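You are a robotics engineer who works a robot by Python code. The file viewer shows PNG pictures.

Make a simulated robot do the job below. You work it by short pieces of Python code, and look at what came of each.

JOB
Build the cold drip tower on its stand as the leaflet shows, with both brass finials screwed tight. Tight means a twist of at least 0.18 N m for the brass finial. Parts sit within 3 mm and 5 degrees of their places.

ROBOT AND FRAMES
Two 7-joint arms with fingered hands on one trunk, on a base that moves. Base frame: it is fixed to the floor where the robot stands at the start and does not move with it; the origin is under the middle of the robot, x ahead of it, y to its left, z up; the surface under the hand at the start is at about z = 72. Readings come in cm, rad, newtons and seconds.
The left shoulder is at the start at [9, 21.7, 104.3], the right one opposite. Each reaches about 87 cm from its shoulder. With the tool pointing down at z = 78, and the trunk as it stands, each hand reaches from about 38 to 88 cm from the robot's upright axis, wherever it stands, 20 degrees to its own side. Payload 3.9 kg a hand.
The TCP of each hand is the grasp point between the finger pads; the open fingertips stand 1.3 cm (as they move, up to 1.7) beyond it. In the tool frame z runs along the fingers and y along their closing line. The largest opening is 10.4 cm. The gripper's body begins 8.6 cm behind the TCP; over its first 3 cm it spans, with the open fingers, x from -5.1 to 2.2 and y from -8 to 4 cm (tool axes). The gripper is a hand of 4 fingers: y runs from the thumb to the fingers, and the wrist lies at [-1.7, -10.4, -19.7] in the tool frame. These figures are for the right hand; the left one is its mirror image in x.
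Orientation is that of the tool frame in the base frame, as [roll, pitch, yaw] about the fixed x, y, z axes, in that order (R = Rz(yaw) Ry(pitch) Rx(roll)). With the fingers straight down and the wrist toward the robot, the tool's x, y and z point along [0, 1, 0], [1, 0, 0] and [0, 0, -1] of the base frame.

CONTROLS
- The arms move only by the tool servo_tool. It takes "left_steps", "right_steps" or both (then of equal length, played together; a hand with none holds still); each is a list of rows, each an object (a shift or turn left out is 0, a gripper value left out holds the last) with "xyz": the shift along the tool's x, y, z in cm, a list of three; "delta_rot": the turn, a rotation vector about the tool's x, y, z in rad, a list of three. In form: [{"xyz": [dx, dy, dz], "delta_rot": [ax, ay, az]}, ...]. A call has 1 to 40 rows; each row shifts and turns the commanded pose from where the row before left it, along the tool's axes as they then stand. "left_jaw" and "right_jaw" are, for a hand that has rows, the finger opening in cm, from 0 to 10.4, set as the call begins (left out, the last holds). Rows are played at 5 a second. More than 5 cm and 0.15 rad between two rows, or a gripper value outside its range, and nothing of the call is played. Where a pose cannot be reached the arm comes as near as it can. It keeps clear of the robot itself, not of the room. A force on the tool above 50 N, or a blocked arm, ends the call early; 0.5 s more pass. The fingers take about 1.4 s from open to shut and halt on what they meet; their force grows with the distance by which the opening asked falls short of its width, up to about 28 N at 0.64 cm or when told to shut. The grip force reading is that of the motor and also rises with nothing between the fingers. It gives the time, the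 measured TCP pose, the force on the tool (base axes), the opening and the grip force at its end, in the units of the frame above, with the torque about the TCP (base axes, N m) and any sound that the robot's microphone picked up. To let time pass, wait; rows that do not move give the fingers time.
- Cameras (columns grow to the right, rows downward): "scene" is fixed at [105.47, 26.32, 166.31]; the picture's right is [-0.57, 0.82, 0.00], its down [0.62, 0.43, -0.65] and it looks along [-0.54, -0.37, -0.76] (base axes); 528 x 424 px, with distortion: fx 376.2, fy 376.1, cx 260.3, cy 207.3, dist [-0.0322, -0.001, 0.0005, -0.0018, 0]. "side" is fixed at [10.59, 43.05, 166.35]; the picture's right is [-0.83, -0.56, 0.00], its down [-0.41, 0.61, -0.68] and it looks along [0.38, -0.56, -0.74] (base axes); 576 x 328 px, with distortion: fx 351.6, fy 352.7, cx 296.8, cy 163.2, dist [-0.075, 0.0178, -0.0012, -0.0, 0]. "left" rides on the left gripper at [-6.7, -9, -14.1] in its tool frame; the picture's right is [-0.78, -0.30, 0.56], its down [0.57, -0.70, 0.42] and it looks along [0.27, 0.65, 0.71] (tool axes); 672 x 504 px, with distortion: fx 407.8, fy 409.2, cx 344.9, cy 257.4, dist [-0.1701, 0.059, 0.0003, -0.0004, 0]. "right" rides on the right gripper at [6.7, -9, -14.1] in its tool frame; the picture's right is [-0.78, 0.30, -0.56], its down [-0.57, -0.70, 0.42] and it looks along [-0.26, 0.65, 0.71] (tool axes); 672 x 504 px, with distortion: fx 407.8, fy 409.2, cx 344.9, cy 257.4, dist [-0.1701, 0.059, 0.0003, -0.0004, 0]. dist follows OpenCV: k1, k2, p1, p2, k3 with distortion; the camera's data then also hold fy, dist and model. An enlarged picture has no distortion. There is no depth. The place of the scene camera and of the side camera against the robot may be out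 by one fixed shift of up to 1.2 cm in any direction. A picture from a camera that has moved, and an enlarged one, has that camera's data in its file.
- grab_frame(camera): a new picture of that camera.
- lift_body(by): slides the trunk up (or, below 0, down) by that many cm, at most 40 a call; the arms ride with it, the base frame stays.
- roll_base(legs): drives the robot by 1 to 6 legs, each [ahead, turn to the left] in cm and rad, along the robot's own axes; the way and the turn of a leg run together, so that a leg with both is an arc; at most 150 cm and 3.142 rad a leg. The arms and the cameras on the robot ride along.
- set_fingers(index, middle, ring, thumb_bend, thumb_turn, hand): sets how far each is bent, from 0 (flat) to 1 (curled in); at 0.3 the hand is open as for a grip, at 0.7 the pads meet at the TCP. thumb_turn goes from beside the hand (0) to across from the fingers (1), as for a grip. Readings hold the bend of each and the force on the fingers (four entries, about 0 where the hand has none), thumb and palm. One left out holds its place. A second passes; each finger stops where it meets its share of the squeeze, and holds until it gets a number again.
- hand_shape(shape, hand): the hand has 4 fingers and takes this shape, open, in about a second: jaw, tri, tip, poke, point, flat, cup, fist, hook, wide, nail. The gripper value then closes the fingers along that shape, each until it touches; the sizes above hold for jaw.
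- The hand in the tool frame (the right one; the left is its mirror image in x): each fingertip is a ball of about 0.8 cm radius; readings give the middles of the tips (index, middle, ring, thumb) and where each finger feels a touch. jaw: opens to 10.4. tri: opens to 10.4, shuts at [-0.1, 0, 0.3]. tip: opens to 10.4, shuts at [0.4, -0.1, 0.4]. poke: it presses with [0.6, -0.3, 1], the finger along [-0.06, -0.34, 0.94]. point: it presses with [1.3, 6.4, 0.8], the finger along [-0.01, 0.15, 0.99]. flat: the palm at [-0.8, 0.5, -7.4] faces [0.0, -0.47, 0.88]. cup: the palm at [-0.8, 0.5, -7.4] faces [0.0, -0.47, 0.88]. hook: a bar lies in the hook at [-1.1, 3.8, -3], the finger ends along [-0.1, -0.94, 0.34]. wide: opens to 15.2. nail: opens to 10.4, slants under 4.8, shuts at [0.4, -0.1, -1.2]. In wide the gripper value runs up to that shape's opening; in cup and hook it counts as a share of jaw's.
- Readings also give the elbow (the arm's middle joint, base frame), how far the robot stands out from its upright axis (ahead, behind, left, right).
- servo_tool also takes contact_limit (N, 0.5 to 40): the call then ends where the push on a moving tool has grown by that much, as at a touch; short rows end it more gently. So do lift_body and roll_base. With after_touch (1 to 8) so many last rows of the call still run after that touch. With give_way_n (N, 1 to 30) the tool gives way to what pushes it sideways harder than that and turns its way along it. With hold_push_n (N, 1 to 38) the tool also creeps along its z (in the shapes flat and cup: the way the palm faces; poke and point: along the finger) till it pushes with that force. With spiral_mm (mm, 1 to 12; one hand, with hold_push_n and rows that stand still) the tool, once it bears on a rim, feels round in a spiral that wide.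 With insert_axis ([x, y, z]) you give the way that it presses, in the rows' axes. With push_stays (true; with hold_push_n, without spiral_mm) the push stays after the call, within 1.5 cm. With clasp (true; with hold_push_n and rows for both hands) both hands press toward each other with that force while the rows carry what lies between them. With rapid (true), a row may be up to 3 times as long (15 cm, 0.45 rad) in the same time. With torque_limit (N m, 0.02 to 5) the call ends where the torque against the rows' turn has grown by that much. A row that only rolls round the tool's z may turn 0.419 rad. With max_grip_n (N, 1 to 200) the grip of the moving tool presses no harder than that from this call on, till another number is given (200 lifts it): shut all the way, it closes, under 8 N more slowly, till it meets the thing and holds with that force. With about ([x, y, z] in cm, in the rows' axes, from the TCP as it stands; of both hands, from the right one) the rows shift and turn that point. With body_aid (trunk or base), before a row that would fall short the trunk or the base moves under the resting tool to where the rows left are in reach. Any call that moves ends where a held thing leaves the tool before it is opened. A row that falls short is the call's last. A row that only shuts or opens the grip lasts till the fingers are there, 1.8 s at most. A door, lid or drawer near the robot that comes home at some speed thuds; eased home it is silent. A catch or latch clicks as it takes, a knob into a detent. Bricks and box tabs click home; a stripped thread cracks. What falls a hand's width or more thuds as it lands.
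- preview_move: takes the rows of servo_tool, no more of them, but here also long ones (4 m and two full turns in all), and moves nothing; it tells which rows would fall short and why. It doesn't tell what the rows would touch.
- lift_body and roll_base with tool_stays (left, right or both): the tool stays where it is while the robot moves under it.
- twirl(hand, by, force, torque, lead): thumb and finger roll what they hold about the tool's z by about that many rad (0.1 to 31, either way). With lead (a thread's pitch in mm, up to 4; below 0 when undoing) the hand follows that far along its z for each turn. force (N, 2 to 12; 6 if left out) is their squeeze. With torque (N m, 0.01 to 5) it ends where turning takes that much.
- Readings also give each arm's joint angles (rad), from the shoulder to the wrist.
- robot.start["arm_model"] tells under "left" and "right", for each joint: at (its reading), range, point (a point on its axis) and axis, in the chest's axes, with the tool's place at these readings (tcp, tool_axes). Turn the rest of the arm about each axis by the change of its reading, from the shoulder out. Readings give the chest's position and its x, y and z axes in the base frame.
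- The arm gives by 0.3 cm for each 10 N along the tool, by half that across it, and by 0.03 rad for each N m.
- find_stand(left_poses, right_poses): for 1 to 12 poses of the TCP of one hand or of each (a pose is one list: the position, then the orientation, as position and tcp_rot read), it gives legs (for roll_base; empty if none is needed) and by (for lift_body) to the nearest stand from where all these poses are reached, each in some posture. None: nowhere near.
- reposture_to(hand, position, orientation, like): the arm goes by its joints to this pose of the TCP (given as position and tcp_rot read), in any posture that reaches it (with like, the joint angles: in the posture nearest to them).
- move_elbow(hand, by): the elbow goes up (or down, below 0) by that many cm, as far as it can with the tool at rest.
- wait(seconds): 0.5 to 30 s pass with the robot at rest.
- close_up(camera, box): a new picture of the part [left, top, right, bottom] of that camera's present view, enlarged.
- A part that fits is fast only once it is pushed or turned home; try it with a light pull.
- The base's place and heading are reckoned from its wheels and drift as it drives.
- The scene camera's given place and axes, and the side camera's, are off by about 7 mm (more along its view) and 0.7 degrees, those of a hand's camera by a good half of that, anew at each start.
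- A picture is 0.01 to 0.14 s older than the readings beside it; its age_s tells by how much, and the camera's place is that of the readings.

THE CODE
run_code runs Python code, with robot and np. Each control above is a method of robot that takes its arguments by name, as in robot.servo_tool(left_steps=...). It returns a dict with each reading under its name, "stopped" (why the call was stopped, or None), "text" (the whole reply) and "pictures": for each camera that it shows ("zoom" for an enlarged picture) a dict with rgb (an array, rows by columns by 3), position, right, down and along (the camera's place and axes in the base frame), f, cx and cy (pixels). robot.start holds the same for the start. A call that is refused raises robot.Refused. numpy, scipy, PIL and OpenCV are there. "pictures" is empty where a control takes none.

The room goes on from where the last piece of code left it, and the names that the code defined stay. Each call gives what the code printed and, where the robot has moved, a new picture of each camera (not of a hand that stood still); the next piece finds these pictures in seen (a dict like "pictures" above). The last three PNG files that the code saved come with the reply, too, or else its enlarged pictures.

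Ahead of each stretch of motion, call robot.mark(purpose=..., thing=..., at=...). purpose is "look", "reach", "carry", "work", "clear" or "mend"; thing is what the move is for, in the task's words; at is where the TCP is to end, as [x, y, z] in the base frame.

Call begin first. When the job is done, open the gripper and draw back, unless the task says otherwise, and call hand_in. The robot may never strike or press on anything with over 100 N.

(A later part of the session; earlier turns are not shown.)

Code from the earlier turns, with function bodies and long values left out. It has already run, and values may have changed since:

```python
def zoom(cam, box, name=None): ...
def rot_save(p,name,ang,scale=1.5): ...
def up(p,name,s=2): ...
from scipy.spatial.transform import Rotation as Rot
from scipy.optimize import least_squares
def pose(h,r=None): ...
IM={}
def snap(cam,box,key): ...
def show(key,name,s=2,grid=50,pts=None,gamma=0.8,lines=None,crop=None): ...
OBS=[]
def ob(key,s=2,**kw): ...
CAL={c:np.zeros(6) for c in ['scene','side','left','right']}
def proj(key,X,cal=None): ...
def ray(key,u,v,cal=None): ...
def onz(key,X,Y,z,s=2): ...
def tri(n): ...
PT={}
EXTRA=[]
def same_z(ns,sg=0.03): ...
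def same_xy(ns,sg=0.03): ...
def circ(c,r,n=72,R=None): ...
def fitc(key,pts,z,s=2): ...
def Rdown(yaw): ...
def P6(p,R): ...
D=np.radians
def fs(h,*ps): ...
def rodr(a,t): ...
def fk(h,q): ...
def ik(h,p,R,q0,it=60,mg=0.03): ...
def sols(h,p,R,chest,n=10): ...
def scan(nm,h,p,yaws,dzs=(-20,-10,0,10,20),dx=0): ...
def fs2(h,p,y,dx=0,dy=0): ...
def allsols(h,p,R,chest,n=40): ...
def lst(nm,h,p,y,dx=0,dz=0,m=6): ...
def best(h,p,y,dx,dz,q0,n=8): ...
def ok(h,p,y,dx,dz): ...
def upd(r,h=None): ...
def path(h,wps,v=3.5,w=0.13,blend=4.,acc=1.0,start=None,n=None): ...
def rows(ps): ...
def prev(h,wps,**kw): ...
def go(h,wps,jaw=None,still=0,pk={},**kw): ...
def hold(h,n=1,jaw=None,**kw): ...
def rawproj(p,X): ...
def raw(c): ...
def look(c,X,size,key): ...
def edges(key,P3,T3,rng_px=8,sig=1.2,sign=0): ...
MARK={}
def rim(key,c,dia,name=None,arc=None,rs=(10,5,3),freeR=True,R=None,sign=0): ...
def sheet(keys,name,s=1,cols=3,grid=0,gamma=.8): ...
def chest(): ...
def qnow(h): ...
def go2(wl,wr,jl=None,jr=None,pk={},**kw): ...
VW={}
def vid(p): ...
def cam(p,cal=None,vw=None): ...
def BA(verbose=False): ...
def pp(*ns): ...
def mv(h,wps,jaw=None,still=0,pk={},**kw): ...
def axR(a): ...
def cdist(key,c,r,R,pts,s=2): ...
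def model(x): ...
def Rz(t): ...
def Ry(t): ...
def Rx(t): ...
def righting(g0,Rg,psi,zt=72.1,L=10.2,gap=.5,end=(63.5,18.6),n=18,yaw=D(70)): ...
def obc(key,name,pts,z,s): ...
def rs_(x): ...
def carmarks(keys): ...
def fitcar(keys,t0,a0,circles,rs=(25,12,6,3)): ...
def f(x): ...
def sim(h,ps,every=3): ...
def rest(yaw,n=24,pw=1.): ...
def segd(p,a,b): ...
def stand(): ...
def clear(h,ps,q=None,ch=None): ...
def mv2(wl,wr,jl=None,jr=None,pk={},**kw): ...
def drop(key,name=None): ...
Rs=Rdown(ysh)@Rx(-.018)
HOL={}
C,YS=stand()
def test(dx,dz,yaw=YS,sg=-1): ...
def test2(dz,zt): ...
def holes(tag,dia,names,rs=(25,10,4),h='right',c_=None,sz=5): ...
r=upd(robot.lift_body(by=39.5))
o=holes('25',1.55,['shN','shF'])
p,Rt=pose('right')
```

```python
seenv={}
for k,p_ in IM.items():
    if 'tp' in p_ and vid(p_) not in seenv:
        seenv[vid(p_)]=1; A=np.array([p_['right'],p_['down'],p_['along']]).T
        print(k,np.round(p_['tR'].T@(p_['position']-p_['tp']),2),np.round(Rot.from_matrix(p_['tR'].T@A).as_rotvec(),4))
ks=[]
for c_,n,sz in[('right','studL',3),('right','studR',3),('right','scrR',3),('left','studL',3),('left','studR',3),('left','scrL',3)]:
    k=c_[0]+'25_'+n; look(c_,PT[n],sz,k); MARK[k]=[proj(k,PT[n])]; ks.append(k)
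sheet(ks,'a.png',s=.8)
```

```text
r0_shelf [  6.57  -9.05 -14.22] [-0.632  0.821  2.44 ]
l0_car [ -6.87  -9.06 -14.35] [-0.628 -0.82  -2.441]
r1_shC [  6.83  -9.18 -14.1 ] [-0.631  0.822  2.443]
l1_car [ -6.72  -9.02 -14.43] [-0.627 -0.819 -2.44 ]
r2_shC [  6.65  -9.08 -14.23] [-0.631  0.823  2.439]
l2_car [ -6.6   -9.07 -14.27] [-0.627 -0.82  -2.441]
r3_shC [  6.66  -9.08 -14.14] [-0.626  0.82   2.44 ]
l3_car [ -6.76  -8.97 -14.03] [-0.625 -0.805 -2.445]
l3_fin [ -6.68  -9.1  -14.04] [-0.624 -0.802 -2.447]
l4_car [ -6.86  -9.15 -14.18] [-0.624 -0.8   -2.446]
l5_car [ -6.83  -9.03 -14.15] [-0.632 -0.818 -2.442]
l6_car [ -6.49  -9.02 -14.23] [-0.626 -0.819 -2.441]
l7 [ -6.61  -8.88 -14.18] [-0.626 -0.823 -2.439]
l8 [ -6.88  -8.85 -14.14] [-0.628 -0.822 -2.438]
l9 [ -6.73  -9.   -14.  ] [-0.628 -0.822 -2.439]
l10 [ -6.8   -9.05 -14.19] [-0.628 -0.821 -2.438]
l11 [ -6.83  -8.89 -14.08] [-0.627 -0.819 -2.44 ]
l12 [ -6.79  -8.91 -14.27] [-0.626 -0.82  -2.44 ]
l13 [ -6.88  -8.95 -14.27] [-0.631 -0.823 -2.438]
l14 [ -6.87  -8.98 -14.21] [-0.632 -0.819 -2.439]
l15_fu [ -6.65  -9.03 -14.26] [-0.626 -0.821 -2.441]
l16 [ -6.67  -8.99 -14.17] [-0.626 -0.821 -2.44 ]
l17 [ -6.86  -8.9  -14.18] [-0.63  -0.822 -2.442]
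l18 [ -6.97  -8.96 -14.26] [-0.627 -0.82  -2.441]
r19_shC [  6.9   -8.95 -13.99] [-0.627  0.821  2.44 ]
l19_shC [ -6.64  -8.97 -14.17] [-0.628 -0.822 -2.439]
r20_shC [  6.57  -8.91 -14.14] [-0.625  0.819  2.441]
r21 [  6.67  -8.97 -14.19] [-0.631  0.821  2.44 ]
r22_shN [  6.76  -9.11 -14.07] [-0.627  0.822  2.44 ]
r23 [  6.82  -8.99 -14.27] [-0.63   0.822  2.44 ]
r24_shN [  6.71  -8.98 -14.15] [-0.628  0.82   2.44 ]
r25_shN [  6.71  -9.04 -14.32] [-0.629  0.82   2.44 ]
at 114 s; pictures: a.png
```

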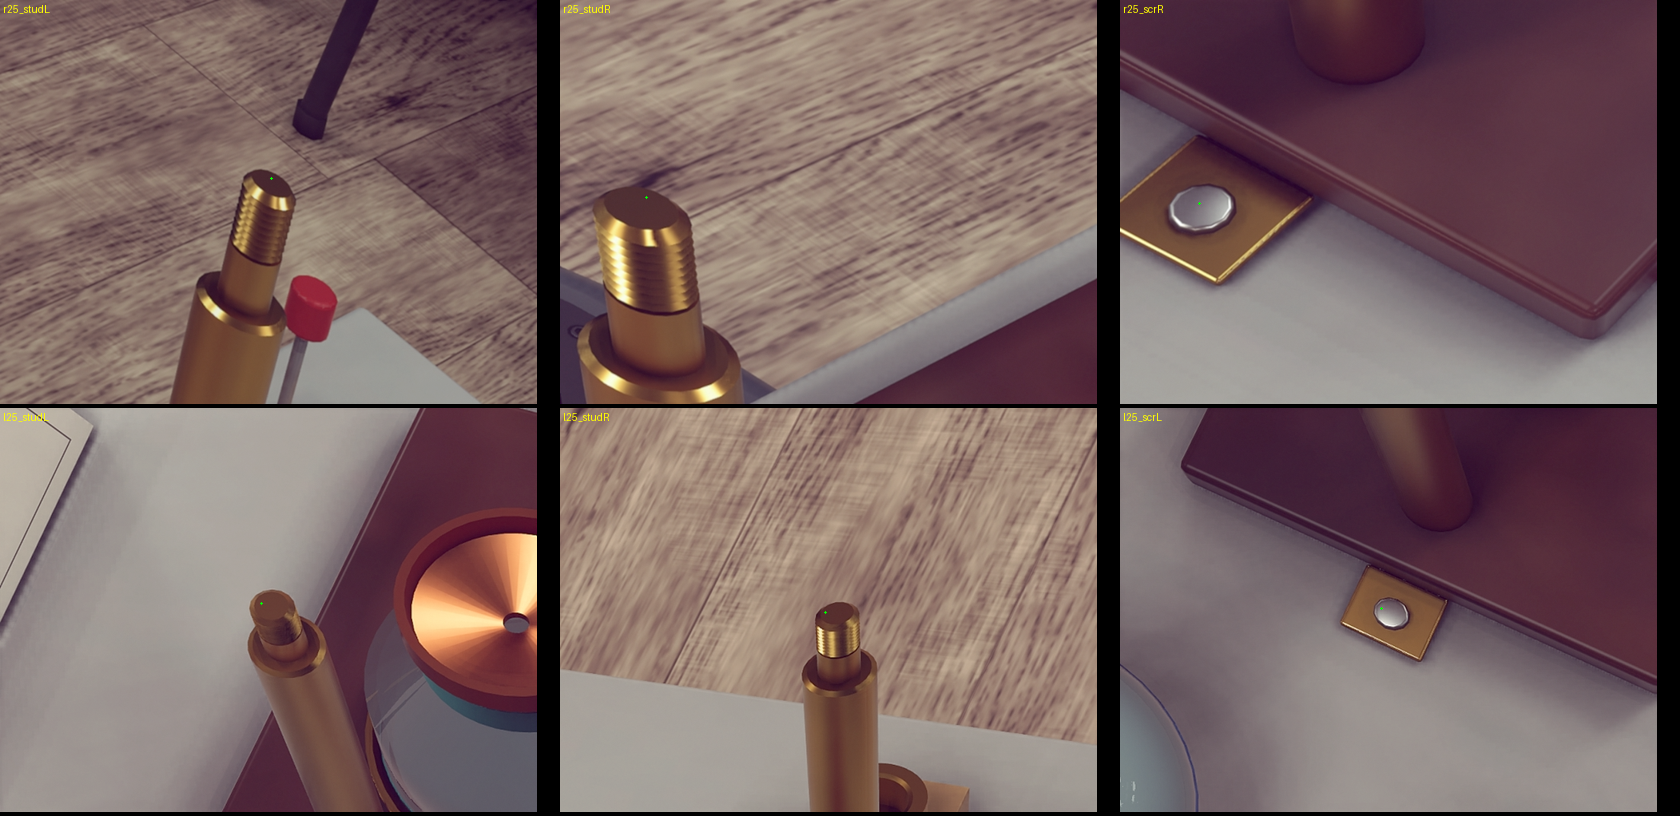

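```python
ob('r25_studL',s=.8,studL=(270,182.5)); ob('r25_studR',s=.8,studR=(641-560,208)); ob('r25_scrR',s=.8,scrR=(1202-1120,205))
ob('l25_studL',s=.8,studL=(272,605-408)); ob('l25_studR',s=.8,studR=(838-560,613-408)); ob('l25_scrL',s=.8,scrL=(1391-1120,611-408))
MT={'right':(np.array([6.73,-9.0,-14.18]),Rot.from_rotvec([-.628,.821,2.440]).as_matrix()),'left':(np.array([-6.73,-9.0,-14.18]),Rot.from_rotvec([-.628,-.821,-2.440]).as_matrix())}
def fuse(p):
    if 'tp' not in p or p.get('fused'): return
    mp,mR=MT[p['cam']]; A=Rot.from_matrix(np.array([p['right'],p['down'],p['along']]).T).as_matrix()
    Rm=Rot.from_matrix(np.array([A@mR.T,p['tR']])).mean().as_matrix(); tp=(p['position']-Rm@mp+p['tp'])/2
    p['tp'],p['tR']=tp,Rm; p['position']=tp+Rm@mp; A=Rm@mR; p['right'],p['down'],p['along']=A.T; p['fused']=1
for p_ in IM.values(): fuse(p_)
_snap=snap
def snap(c,box,key):
    p=_snap(c,box,key); fuse(p); return p
PRE={vid(IM['r0_shelf']),vid(IM['l0_car'])}; VW.clear()
import inspect
SV=[.06]*3+[.0013]*3
def BA():
    names=sorted({o[1] for o in OBS})
    names=[n for n in names if len({vid(IM[o[0]]) for o in OBS if o[1]==n})>1]
    obs=[o for o in OBS if o[1] in names]; cams=list(CAL)
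    views=sorted({vid(IM[o[0]]) for o in obs}); nv=len(views); rep={vid(IM[o[0]]):IM[o[0]] for o in obs}
    z={c:np.zeros(6) for c in cams}
    C0=np.array([cam(rep[v],z,{})[0] for v in views]); A0=np.array([cam(rep[v],z,{})[1] for v in views]); ci=np.array([cams.index(v[0]) for v in views])
    vi=np.array([views.index(vid(IM[o[0]])) for o in obs]); ni=np.array([names.index(o[1]) for o in obs])
    F=np.array([IM[o[0]]['f'] for o in obs]); UV=np.array([[o[2]-IM[o[0]]['cx'],o[3]-IM[o[0]]['cy']] for o in obs])
    sv=np.array([[1e-3]*3+[1e-5]*3 if v[0] in('scene','side') else ([.15]*3+[.0025]*3 if v in PRE else SV) for v in views])
    sc=np.array([[.8]*3+[.009]*3 if c in('scene','side') else [.25]*3+[.005]*3 for c in cams])
    x0=np.r_[(np.array([CAL[c] for c in cams])/sc).ravel(),(np.array([VW.get(v,np.zeros(6)) for v in views])/sv).ravel(),np.concatenate([PT[n] if n in PT else tri(n) for n in names])]
    def un(x): return x[:24].reshape(4,6)*sc,x[24:24+6*nv].reshape(nv,6)*sv,x[24+6*nv:].reshape(-1,3)
    def res(x):
        c,w,P=un(x); c=c[ci]+w; C=C0+np.einsum('vij,vj->vi',A0,c[:,:3]); A=A0@Rot.from_rotvec(c[:,3:]).as_matrix()
        q=np.einsum('oi,oij->oj',P[ni]-C[vi],A[vi]); sg=np.hypot(0.6,0.015*F/q[:,2])
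        r=((F[:,None]*q[:,:2]/q[:,2:]-UV)/sg[:,None]).ravel(); Pd=dict(zip(names,P))
        return np.concatenate([r,x[:24+6*nv]]+[np.asarray(f(Pd),float) for f in EXTRA])
    S=least_squares(res,x0,loss='soft_l1',f_scale=2.,x_scale='jac',max_nfev=30)
    c,w,P=un(S.x); CAL.update(dict(zip(cams,c))); VW.update(dict(zip(views,w))); PT.update(dict(zip(names,P)))
    r=res(S.x)[:2*len(obs)].reshape(-1,2)
    print('rms %.2f'%np.sqrt((r**2).mean()),[(o[0],o[1],np.round(e,1).tolist()) for o,e in zip(obs,r) if np.hypot(*e)>3])
    for k in ('left','right'): print(k,CAL[k][:3],np.degrees(CAL[k][3:]))
def tcp_of(key):
    """best estimate of the true tool pose when this hand picture was taken"""
    p=IM[key]; C,A=cam(p); mp,mR=MT[p['cam']]; c=CAL[p['cam']]
    R=A@(mR@Rot.from_rotvec(c[3:]).as_matrix()).T; return C-R@(mp+mR@c[:3]),R
BA(); pp('studL','studR','shC','shN','shF'); C,YS=stand(); print(np.linalg.norm(PT['studL']-PT['studR']),np.linalg.norm(PT['shN']-PT['shF']))
for tag in('23','24','25'):
    out={}
    for n in('shN','shF'):
        k='r'+tag+'_'+n; tp,tR=tcp_of(k); c,_=rim(k,tp+tR@HOL[n],1.55,None,rs=(30,10,4),R=axR(tR@HOL['n'])); out[n]=tR.T@(c-tp)
    print(tag,out,np.linalg.norm(out['shN']-out['shF']))
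HOL.update(out)
def board_pose(hl,hr,z):
    """tool pose that puts held holes hl, hr over the left and right stud, top face at z"""
    ex=HOL[hl]-HOL[hr]; ex/=np.linalg.norm(ex); n=HOL['n']-ex*(ex@HOL['n']); n/=np.linalg.norm(n)
    d=PT['studL']-PT['studR']; d[2]=0; d/=np.linalg.norm(d); ez=np.array([0,0,1.])
    R=np.c_[d,ez,np.cross(d,ez)]@np.c_[ex,n,np.cross(ex,n)].T
    m=(PT['studL']+PT['studR'])/2; m[2]=z
    return m-R@((HOL[hl]+HOL[hr])/2),R
tg,Rb=board_pose('shN','shF',110.2); print(tg,Rot.from_matrix(Rb).as_euler('xyz'))
wps=[((56,-37,114),Rdown(D(50))@Rx(-.018)),(tg+[1,-1,2],Rz(.05)@Rb),(tg,Rb)]
clear('right',path('right',wps,v=1.6,w=.08,acc=.3))
r=mv('right',wps,pk=dict(v=1.6,w=.08,acc=.3))
```

```text
rms 0.69 [('l0_car', 'lidTop', [3.9, -0.2]), ('l0_car', 'lfBL', [-2.9, 1.1])]
left [ 0.082  0.146 -0.232] [-0.119 -0.004  0.131]
right [ 0.12  -0.088 -0.035] [-0.282  0.099  0.237]
studL [ 44.575 -15.387 107.286]
studR [ 43.805 -32.355 107.251]
shC [ 67.762 -40.359  73.027]
shN [ 59.277 -40.199  73.029]
shF [ 76.252 -40.512  73.027]
16.985931684554064 16.97829604088104
r23_shN None [ 59.273 -40.397  73.138] dia 1.539 inl 0.96
r23_shF None [ 75.998 -40.555  73.161] dia 1.538 inl 0.90
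23 {'shN': array([ 7.711, -0.347,  0.138]), 'shF': array([-9.013, -0.085,  0.026])} 16.726202264547876
r24_shN None [ 59.257 -40.524  78.007] dia 1.531 inl 0.89
r24_shF None [ 76.035 -40.631  78.046] dia 1.552 inl 0.87
24 {'shN': array([ 7.706, -0.373,  0.138]), 'shF': array([-9.069, -0.044,  0.026])} 16.77873544936309
r25_shN None [ 59.27  -40.398 117.582] dia 1.537 inl 0.88
r25_shF None [ 76.003 -40.856 117.614] dia 1.535 inl 0.90
25 {'shN': array([ 7.767, -0.199,  0.141]), 'shF': array([-8.972, -0.221,  0.024])} 16.73887143716039
[ 44.425 -23.279 110.29 ] [ 3.125 -0.007  1.527]
min link-axis to post 23.0 max err 0.01 min|q6| 0.67 max q step 0.21 end q [-0.33  0.99 -0.49  2.46  0.05 -1.15  1.02] elbow [  6. -46. 130.]
right t 119.4 p [44.27, -23.33, 110.34] rpy [3.12, -0.004, 1.533] F [0.5, -0.2, -0.9] T [0.02, -0.01, 0.03] open 4.74 gf 18.3 ff [8.4, 8.6, 0.0, 0.1, 16.9, 0.0] q [-0.35, 0.96, -0.47, 2.46, 0.05, -1.16, 0.98] chest [4.44, 0.03, 146.19]
extra {'right_touch': [[1.03, 2.62, 0.46], [-1.06, 2.71, 0.42], None, [-0.16, -2.99, 0.29]], "right joints allow a turn about the tool's z of": [1.396, -4.538]}
at 119 s; pictures: scene, right, side
```

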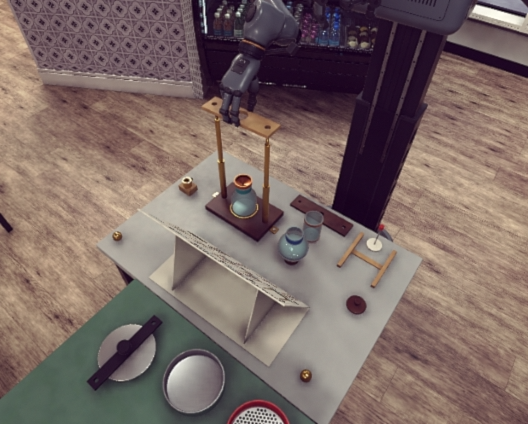

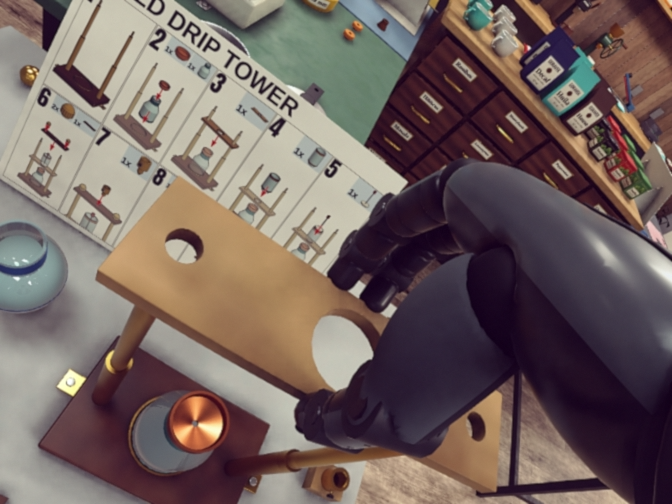

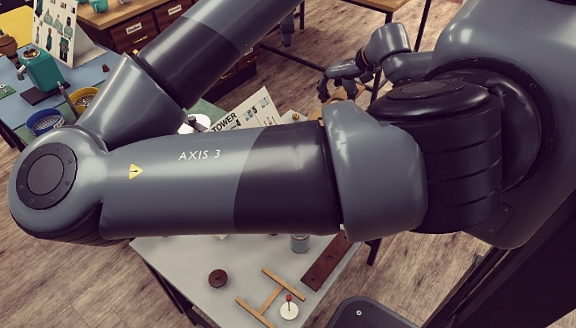

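```python
for n in('shN','shF'): HOL[n]=HOL[n]+np.array([HOL[n][0]-6.73,HOL[n][1]+9,HOL[n][2]+14.18])*0.0145
def board_look(tag,dia,hl,hr,h='right',cams=('right','scene','left'),rs=(20,8,4)):
    p,Rt=pose(h); ks=[]
    for c_ in cams:
        for n,nm in((hl,'L'),(hr,'R')):
            X=p+Rt@HOL[n]; k=c_[0]+tag+nm
            if look(c_,X-[0,0,1],6,k) is not None: rim(k,X,dia,'h'+tag+nm,rs=rs,R=axR(Rt@HOL['n'])); ks.append(k); PT['h'+tag+nm]=X
    return ks
ks=board_look('26',1.55,'shN','shF')
look('right',PT['scrL'],4,'r26_scrL'); look('right',PT['midL'],4,'r26_midL'); look('right',PT['glTop'],8,'r26_gl')
for k,n in[('r26_scrL','scrL'),('r26_midL','midL'),('r26_gl','glTop')]: MARK[k]=[proj(k,PT[n])]
MARK['r26_midL'].append(proj('r26_midL',circ(PT['midL'],1.0)))
sheet(ks+['r26_scrL','r26_midL','r26_gl'],'a.png',s=.75)
```

```text
r26L h26L [ 44.36  -15.645 110.02 ] dia 1.572 inl 0.97
r26R h26R [ 44.037 -32.589 110.073] dia 1.543 inl 0.87
s26L h26L [ 44.2   -15.609 110.02 ] dia 1.540 inl 0.93
s26R h26R [ 44.11  -32.496 110.073] dia 1.541 inl 0.98
l26L h26L [ 44.447 -15.525 110.021] dia 1.555 inl 0.93
l26R h26R [ 43.81  -32.481 110.071] dia 1.018 inl 0.23
at 119 s; pictures: a.png
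```

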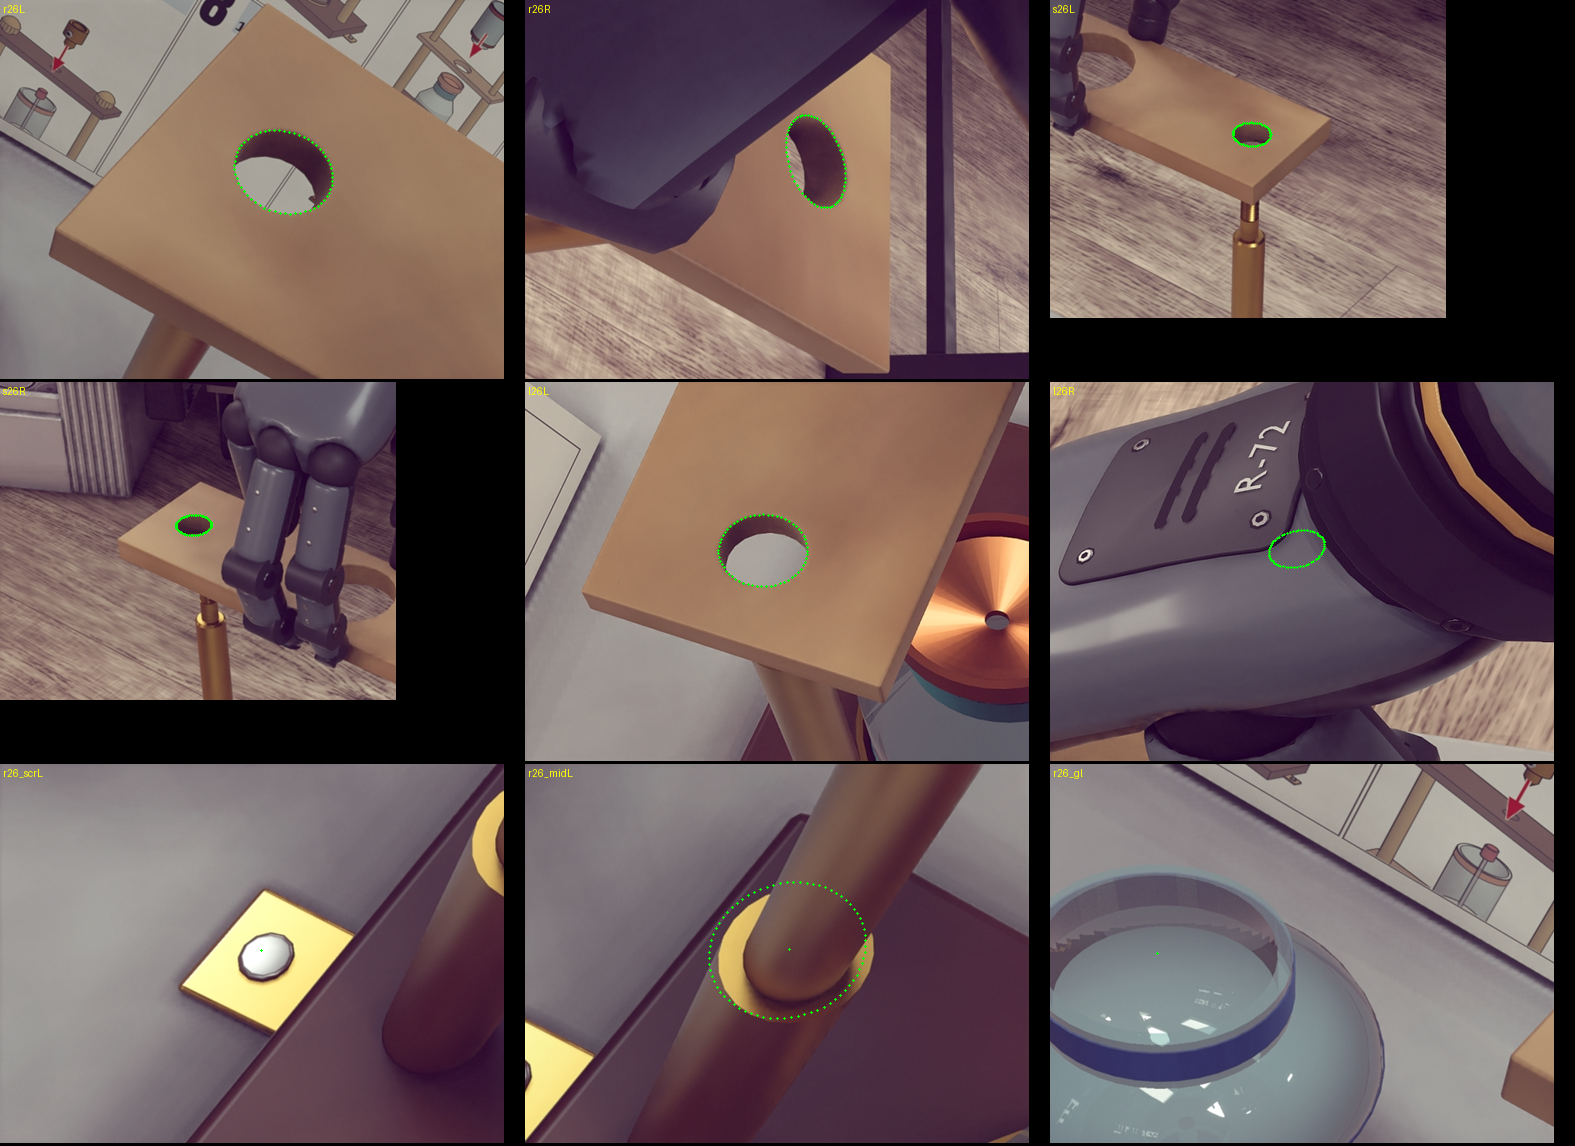

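```python
drop('l26R'); ob('r26_scrL',s=.75,scrL=(266,957-764)); rim('r26_midL',PT['midL']+[-.08,-.08,0],2.0,'midL',rs=(10,5,3),freeR=False)
PT['fuTop2']=np.array([44.15,-23.95,86.83]); ks=[]
for c_ in('right','left','scene'):
    k=c_[0]+'26_fu'; look(c_,PT['fuTop2'],8,k); rim(k,PT['fuTop2'],5.37,'fuTop2',rs=(10,5,3),freeR=False); ks.append(k)
look('left',PT['scrL'],3,'l26_scrL'); MARK['l26_scrL']=[proj('l26_scrL',PT['scrL'])]; rim('l26_scrL',PT['scrL']+[-.2,0,0],.85,'scrL',rs=(12,5,3))
EXTRA.append(lambda P:[(np.linalg.norm(P['h26L']-P['h26R'])-np.linalg.norm(P['studL']-P['studR']))/.02])
BA(); pp('h26L','studL','h26R','studR','fuTop2'); print('L off',PT['h26L']-PT['studL'],'R off',PT['h26R']-PT['studR'])
sheet(ks+['l26_scrL','r26_midL'],'a.png',s=.6)
```

```text
r26_midL midL [ 44.555 -15.509  90.056] dia 2.000 inl 0.68
r26_fu fuTop2 [ 44.129 -24.061  86.83 ] dia 5.370 inl 0.79
l26_fu fuTop2 [ 44.171 -23.876  86.83 ] dia 5.370 inl 0.66
s26_fu fuTop2 [ 44.101 -23.967  86.83 ] dia 5.370 inl 1.00
l26_scrL scrL [ 44.765 -11.597  72.717] dia 0.900 inl 0.86
rms 0.69 [('l0_car', 'lidTop', [3.8, -0.2]), ('l0_car', 'lfBL', [-3.0, 1.1]), ('d_lf', 'lfTR', [-3.1, 0.4])]
left [ 0.109  0.152 -0.242] [-0.108 -0.004  0.123]
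right [ 0.085 -0.112 -0.05 ] [-0.314  0.115  0.245]
h26L [ 44.345 -15.537 110.137]
studL [ 44.561 -15.4   107.274]
h26R [ 44.075 -32.524 110.052]
studR [ 43.785 -32.368 107.245]
fuTop2 [ 44.131 -23.935  86.889]
L off [-0.215 -0.137  2.864] R off [ 0.29  -0.156  2.807]
at 119 s; pictures: a.png
```

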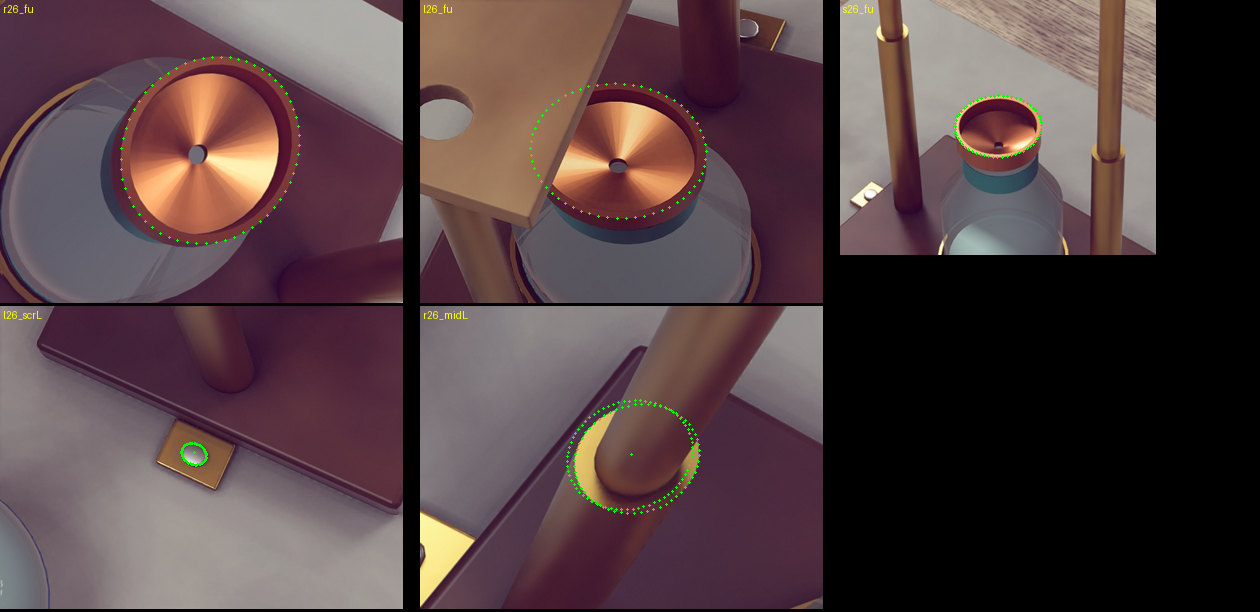

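```python
def corr(tag,h='right'):
    a,b=PT['h'+tag+'L'],PT['h'+tag+'R']; A,B=PT['studL'],PT['studR']; p,Rt=pose(h)
    u=(a-b)/np.linalg.norm(a-b); v=A-B; v[2]=0; v/=np.linalg.norm(v); Q=Rot.from_rotvec(np.cross(u,v)).as_matrix()
    m=(a+b)/2; sh=(A+B)/2-m; sh[2]=0
    print('turn',np.cross(u,v),'shift',sh,'z',m[2]); return m+sh+Q@(p-m),Q@Rt,m[2]
tp,tR=tcp_of('r26L'); HOL['shN']=tR.T@(PT['h26L']-tp); HOL['shF']=tR.T@(PT['h26R']-tp); print(HOL)
p1,R1,zt=corr('26')
r=go('right',[(p1-[0,0,1.0],R1),(p1-[0,0,zt-106.5],R1)],pk=dict(v=.35,w=.012,acc=.3,blend=.3),contact_limit=2.5)
ks=board_look('27',1.55,'shN','shF',rs=(12,6,3)); sheet(ks[:5],'a.png',s=.8)
```

```text
{'shN': array([ 7.718, -0.257,  0.312]), 'shF': array([-9.267,  0.116,  0.337]), 'n': array([ 0.006,  0.017, -1.   ])}
turn [-0.005  0.    -0.03 ] shift [-0.037  0.147  0.   ] z 110.09442768165425
right t 122.3 p [44.28, -23.09, 106.74] rpy [3.122, -0.003, 1.505] F [0.0, -0.7, -1.2] T [0.03, -0.03, -0.02] open 4.74 gf 17.6 ff [9.1, 7.8, 0.0, 0.0, 16.6, 0.0] q [-0.35, 0.91, -0.53, 2.37, -0.05, -1.1, 1.02] chest [4.45, -0.05, 145.97]
extra {'right_touch': [[1.04, 2.61, 0.36], [-1.06, 2.56, 0.38], None, [-0.03, -3.03, 0.26]], "right joints allow a turn about the tool's z of": [1.571, -4.538]}
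r27L h27L [ 44.662 -15.356 106.446] dia 1.574 inl 0.89
r27R h27R [ 43.6   -32.28  106.377] dia 1.555 inl 0.73
s27L h27L [ 44.511 -15.434 106.446] dia 1.553 inl 0.80
s27R h27R [ 43.526 -32.362 106.377] dia 1.555 inl 0.92
l27L h27L [ 44.67  -15.357 106.446] dia 1.568 inl 0.94
l27R h27R [ 43.896 -32.502 106.379] dia 1.423 inl 0.25
at 122 s; pictures: scene, right, side, a.png
```

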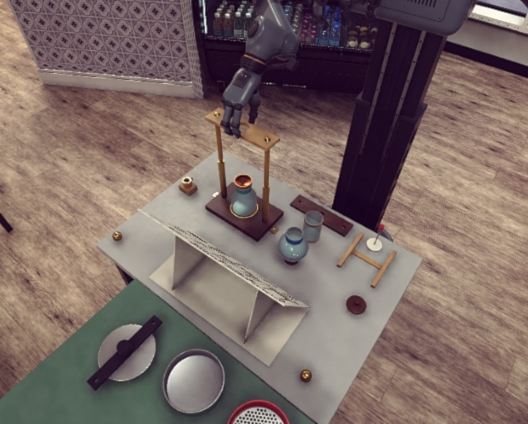

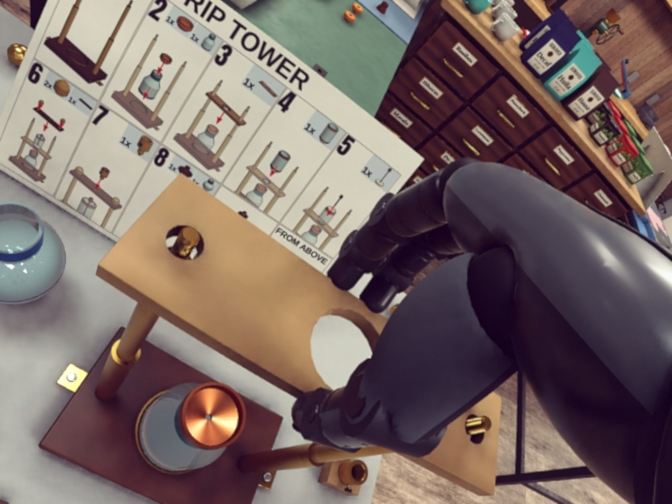

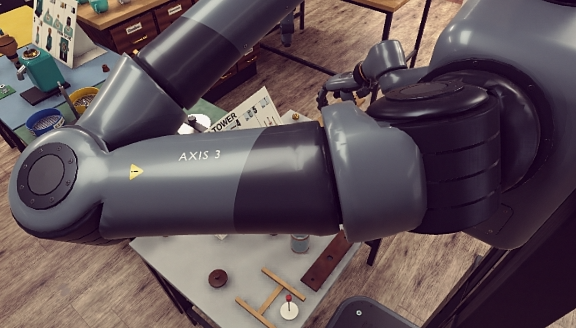

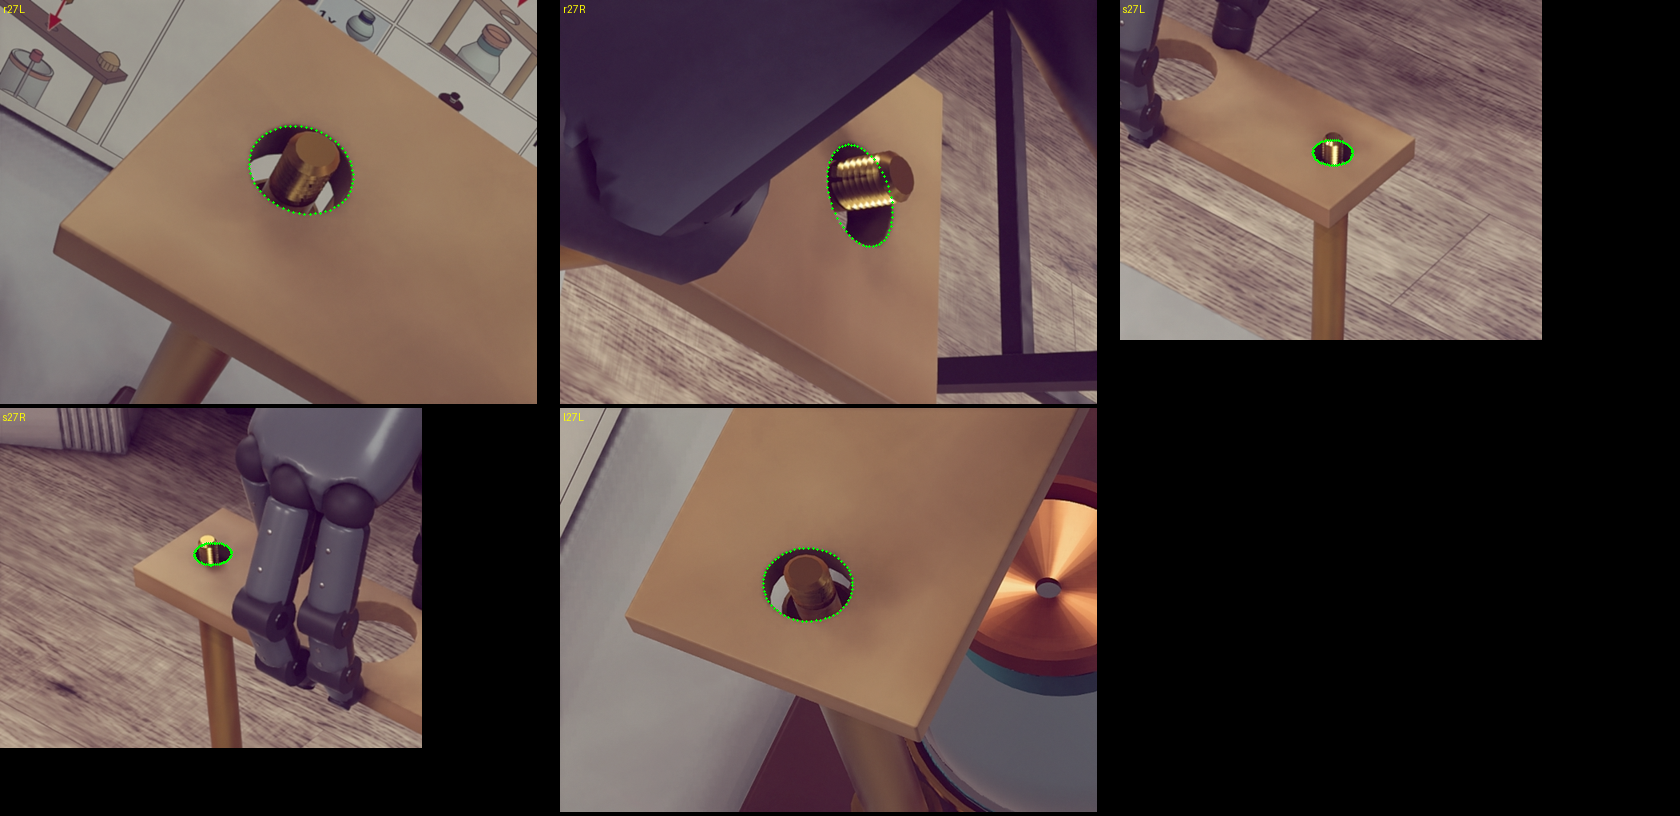

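```python
drop('l27R'); ob('r27L',s=.8,studL=(317,150)); ob('r27R',s=.8,studR=(899-560,175)); ob('l27L',s=.8,studL=(806-560,571-408))
EXTRA.append(lambda P:[(np.linalg.norm(P['h27L']-P['h27R'])-np.linalg.norm(P['studL']-P['studR']))/.02])
BA(); print('L off',PT['h27L']-PT['studL'],'R off',PT['h27R']-PT['studR'])
p1,R1,zt=corr('27')
r=go('right',[(p1-[0,0,.2],R1),(p1-[0,0,zt-103.0],R1)],pk=dict(v=.3,w=.012,acc=.3,blend=.1),contact_limit=3.0)
```

```text
rms 0.68 [('l0_car', 'lidTop', [3.7, -0.1]), ('l0_car', 'lfBL', [-3.0, 1.1]), ('d_lf', 'lfTR', [-3.1, 0.4])]
left [ 0.123  0.157 -0.223] [-0.092 -0.001  0.123]
right [ 0.088 -0.096 -0.057] [-0.309  0.129  0.245]
L off [ 0.043  0.027 -0.734] R off [-0.224  0.037 -0.791]
turn [-0.006  0.     0.016] shift [ 0.09  -0.032  0.   ] z 106.46794988886731
right t 125.3 p [44.36, -23.13, 103.27] rpy [3.123, 0.007, 1.515] F [-0.6, -0.1, -1.3] T [-0.01, 0.0, 0.02] open 4.75 gf 18.5 ff [8.4, 8.4, 0.0, 0.0, 16.8, 0.0] q [-0.34, 0.86, -0.58, 2.26, -0.11, -1.03, 1.02] chest [4.45, -0.05, 145.97]
extra {'right_touch': [[0.95, 2.66, 0.43], [-1.19, 2.71, 0.37], None, [-0.15, -2.92, 0.32]], "right joints allow a turn about the tool's z of": [1.745, -1.047]}
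at 125 s; pictures: scene, right, side
```

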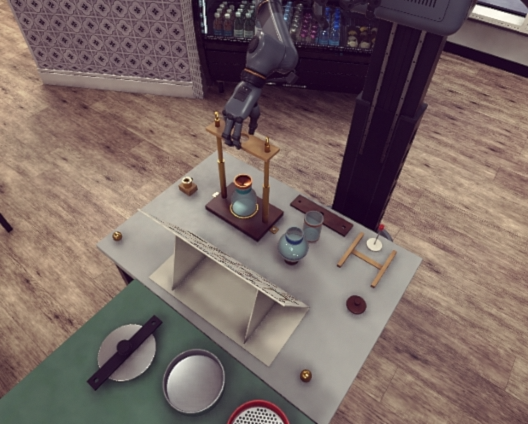

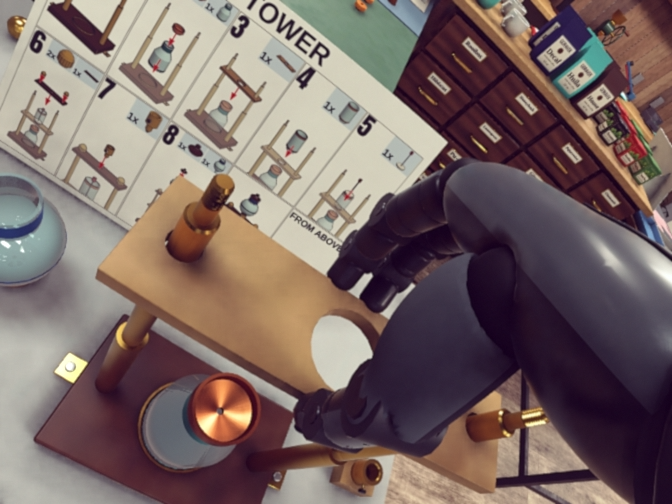

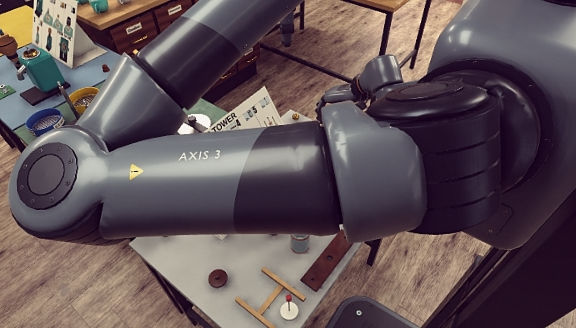

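```python
r=upd(robot.lift_body(by=-12.5,contact_limit=3.5),'right')
p,Rt=pose('right'); print(p+Rt@HOL['shN'],p+Rt@HOL['shF'],PT['midL'])
look('scene',np.r_[C[:2],91],22,'s28'); look('right',p+Rt@HOL['shN'],8,'r28'); sheet(['s28','r28'],'a.png',s=1.1)
```

```text
right t 131.3 p [44.92, -23.15, 94.41] rpy [3.117, 0.008, 1.516] F [10.5, -0.6, 0.2] T [-0.08, -0.15, 0.06] open 2.68 gf 18.4 ff [4.9, 6.3, 0.1, 0.0, 0.1, 0.1] q [-0.33, 0.87, -0.59, 2.25, -0.12, -1.02, 1.03] chest [4.62, 0.02, 137.43]
STOPPED: the force on the tool changed by as much as was asked; the commanded pose is now the measured one
extra {'right_touch': [[1.24, 2.0, 1.22], [-1.56, 1.99, 1.1], None, None]}
[ 45.094 -15.432  94.03 ] [ 44.536 -32.412  94.151] [ 44.583 -15.396  90.048]
at 131 s; pictures: scene, right, left, side, a.png
```

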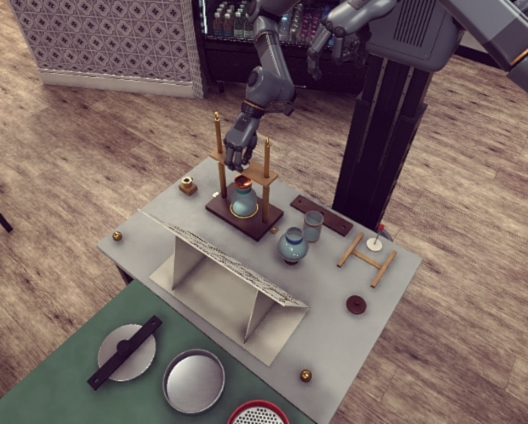

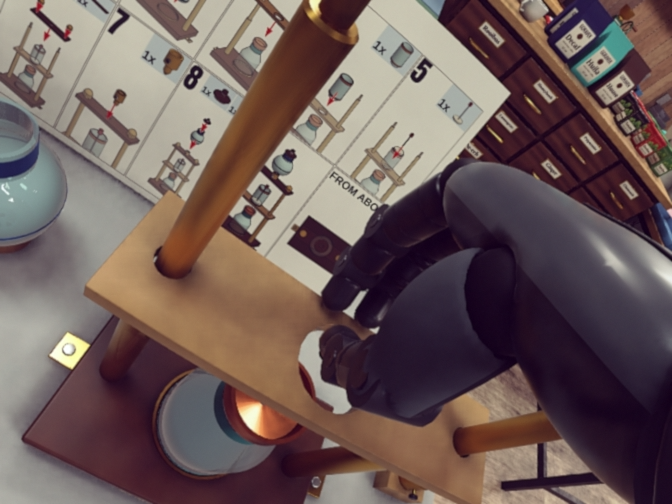

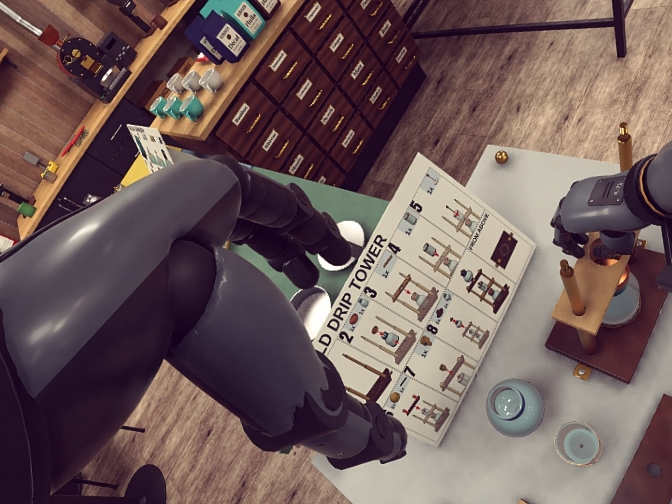

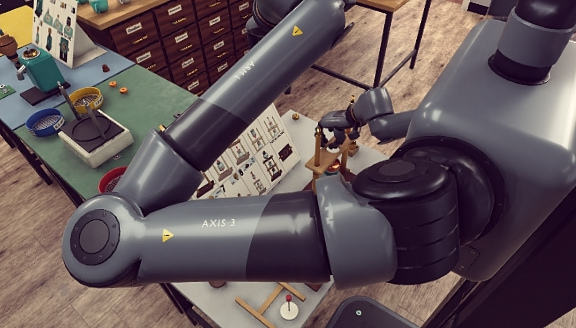

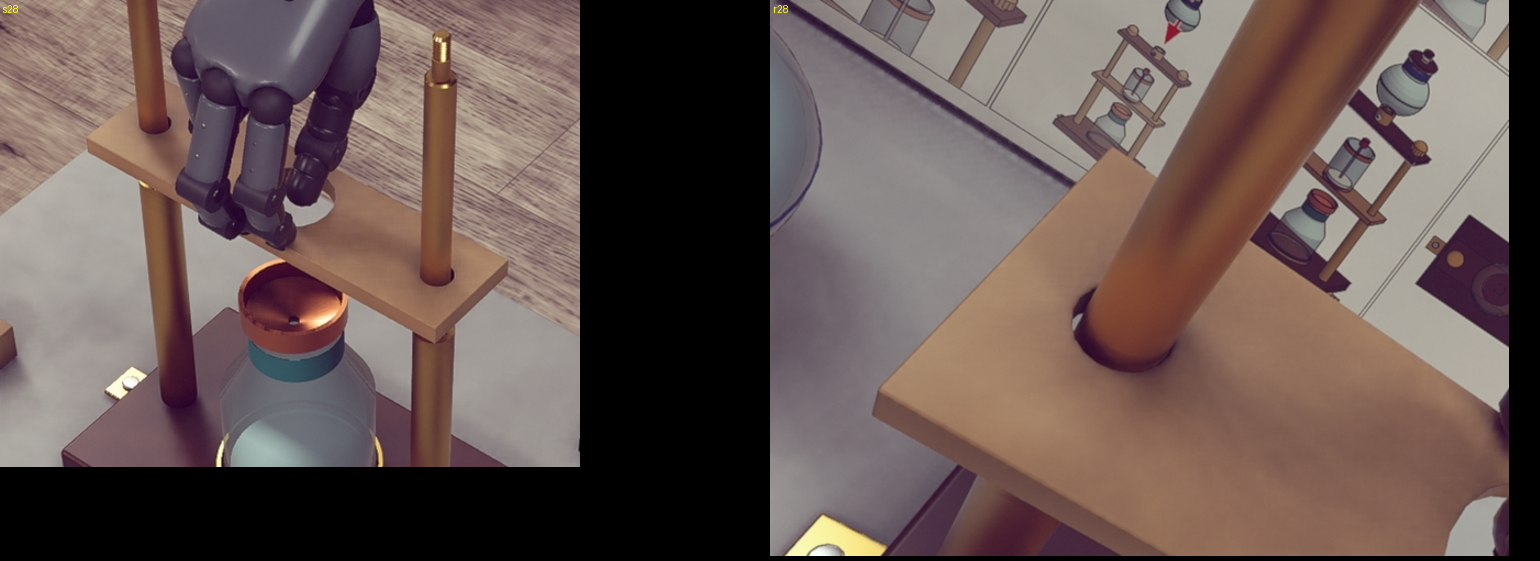

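```python
def zon(key,X,Y,xy,s):
    C_,d=ray(key,X/s-.5,Y/s-.5); t=(np.array(xy[:2])-C_[:2])@d[:2]/(d[:2]@d[:2]); return C_+t*d
print(zon('s28',437,277,PT['midL'],1.1),zon('s28',154,124,PT['midR'],1.1))
robot.mark(purpose='mend',thing='shelf',at=[44.9,-23.15,92.0])
p,Rt=pose('right')
r=go('right',[(p-[0,0,2.4],None)],jaw=0,max_grip_n=6,pk=dict(v=.25,acc=.25),contact_limit=9)
look('scene',np.r_[C[:2],91],22,'s29'); look('right',PT['midL']+[0,-3,1],14,'r29'); sheet(['s29','r29'],'a.png',s=1.1)
```

```text
[ 44.557 -15.357  93.445] [ 43.795 -32.362  93.422]
right t 131.9 p [45.1, -23.14, 94.69] rpy [3.106, 0.007, 1.517] F [5.6, 1.3, 0.5] T [0.05, -0.04, 0.01] open 2.25 gf 12.8 ff [3.6, 3.2, 0.1, 0.1, 0.0, 0.1] q [-0.33, 0.87, -0.59, 2.25, -0.12, -1.02, 1.03] chest [4.49, 0.03, 137.28]
STOPPED: stopped in row 1 (right hand): the held thing left the tool; the commanded pose is now the measured one
extra {'right_touch': [[1.16, 1.75, 1.21], [-1.44, 1.85, 1.08], None, None], "right joints allow a turn about the tool's z of": [1.745, -1.047], 'stopped in row 1 (right hand)': 'the held thing left the tool; the commanded pose is now the measured one'}
at 132 s; pictures: scene, side, a.png
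```

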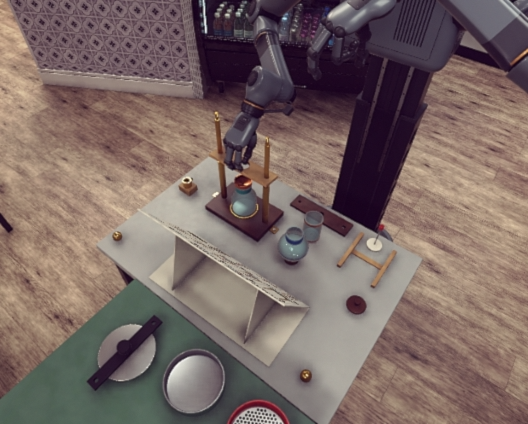

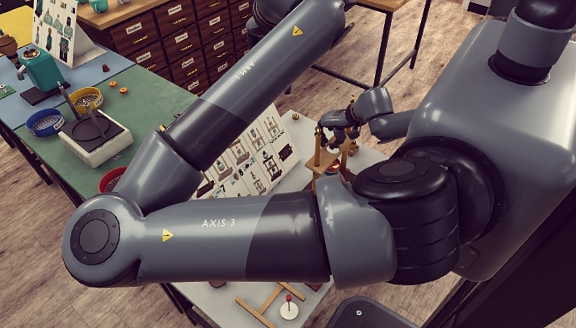

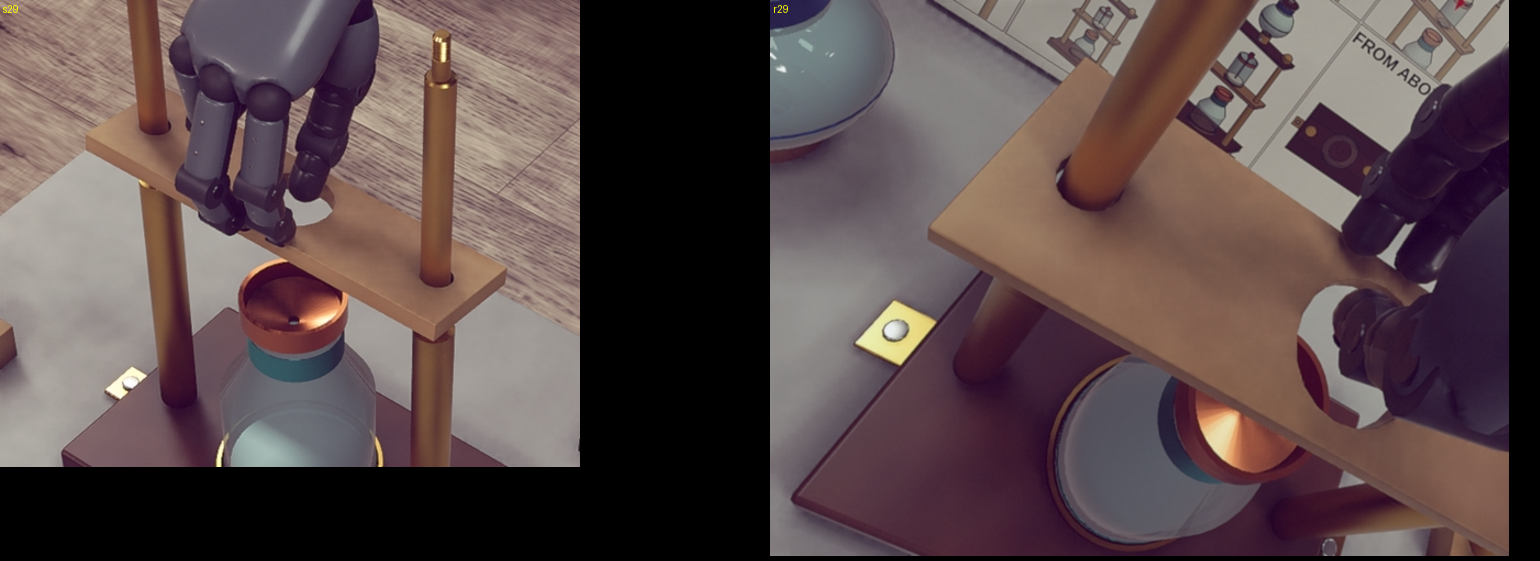

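```python
p,Rt=pose('right')
r=go('right',[(p-[0,0,2.4],None)],pk=dict(v=.25,acc=.25),contact_limit=6)
look('scene',np.r_[C[:2],91],22,'s29'); look('right',PT['midL']+[0,-3,1],14,'r29'); sheet(['s29','r29'],'a.png',s=1.1)
```

```text
right t 136.6 p [44.97, -23.26, 92.24] rpy [3.11, 0.008, 1.518] F [2.8, -0.3, 0.2] T [-0.01, -0.06, 0.03] open 2.77 gf 5.7 ff [0.6, 2.0, 0.0, 0.1, 0.0, 0.1] q [-0.33, 0.84, -0.61, 2.17, -0.16, -0.97, 1.04] chest [4.48, 0.01, 137.28]
extra {'right_touch': [[1.37, 1.88, 1.21], [-1.61, 1.89, 1.18], None, None], "right joints allow a turn about the tool's z of": [1.92, -1.047]}
at 137 s; pictures: scene, right, side, a.png
```

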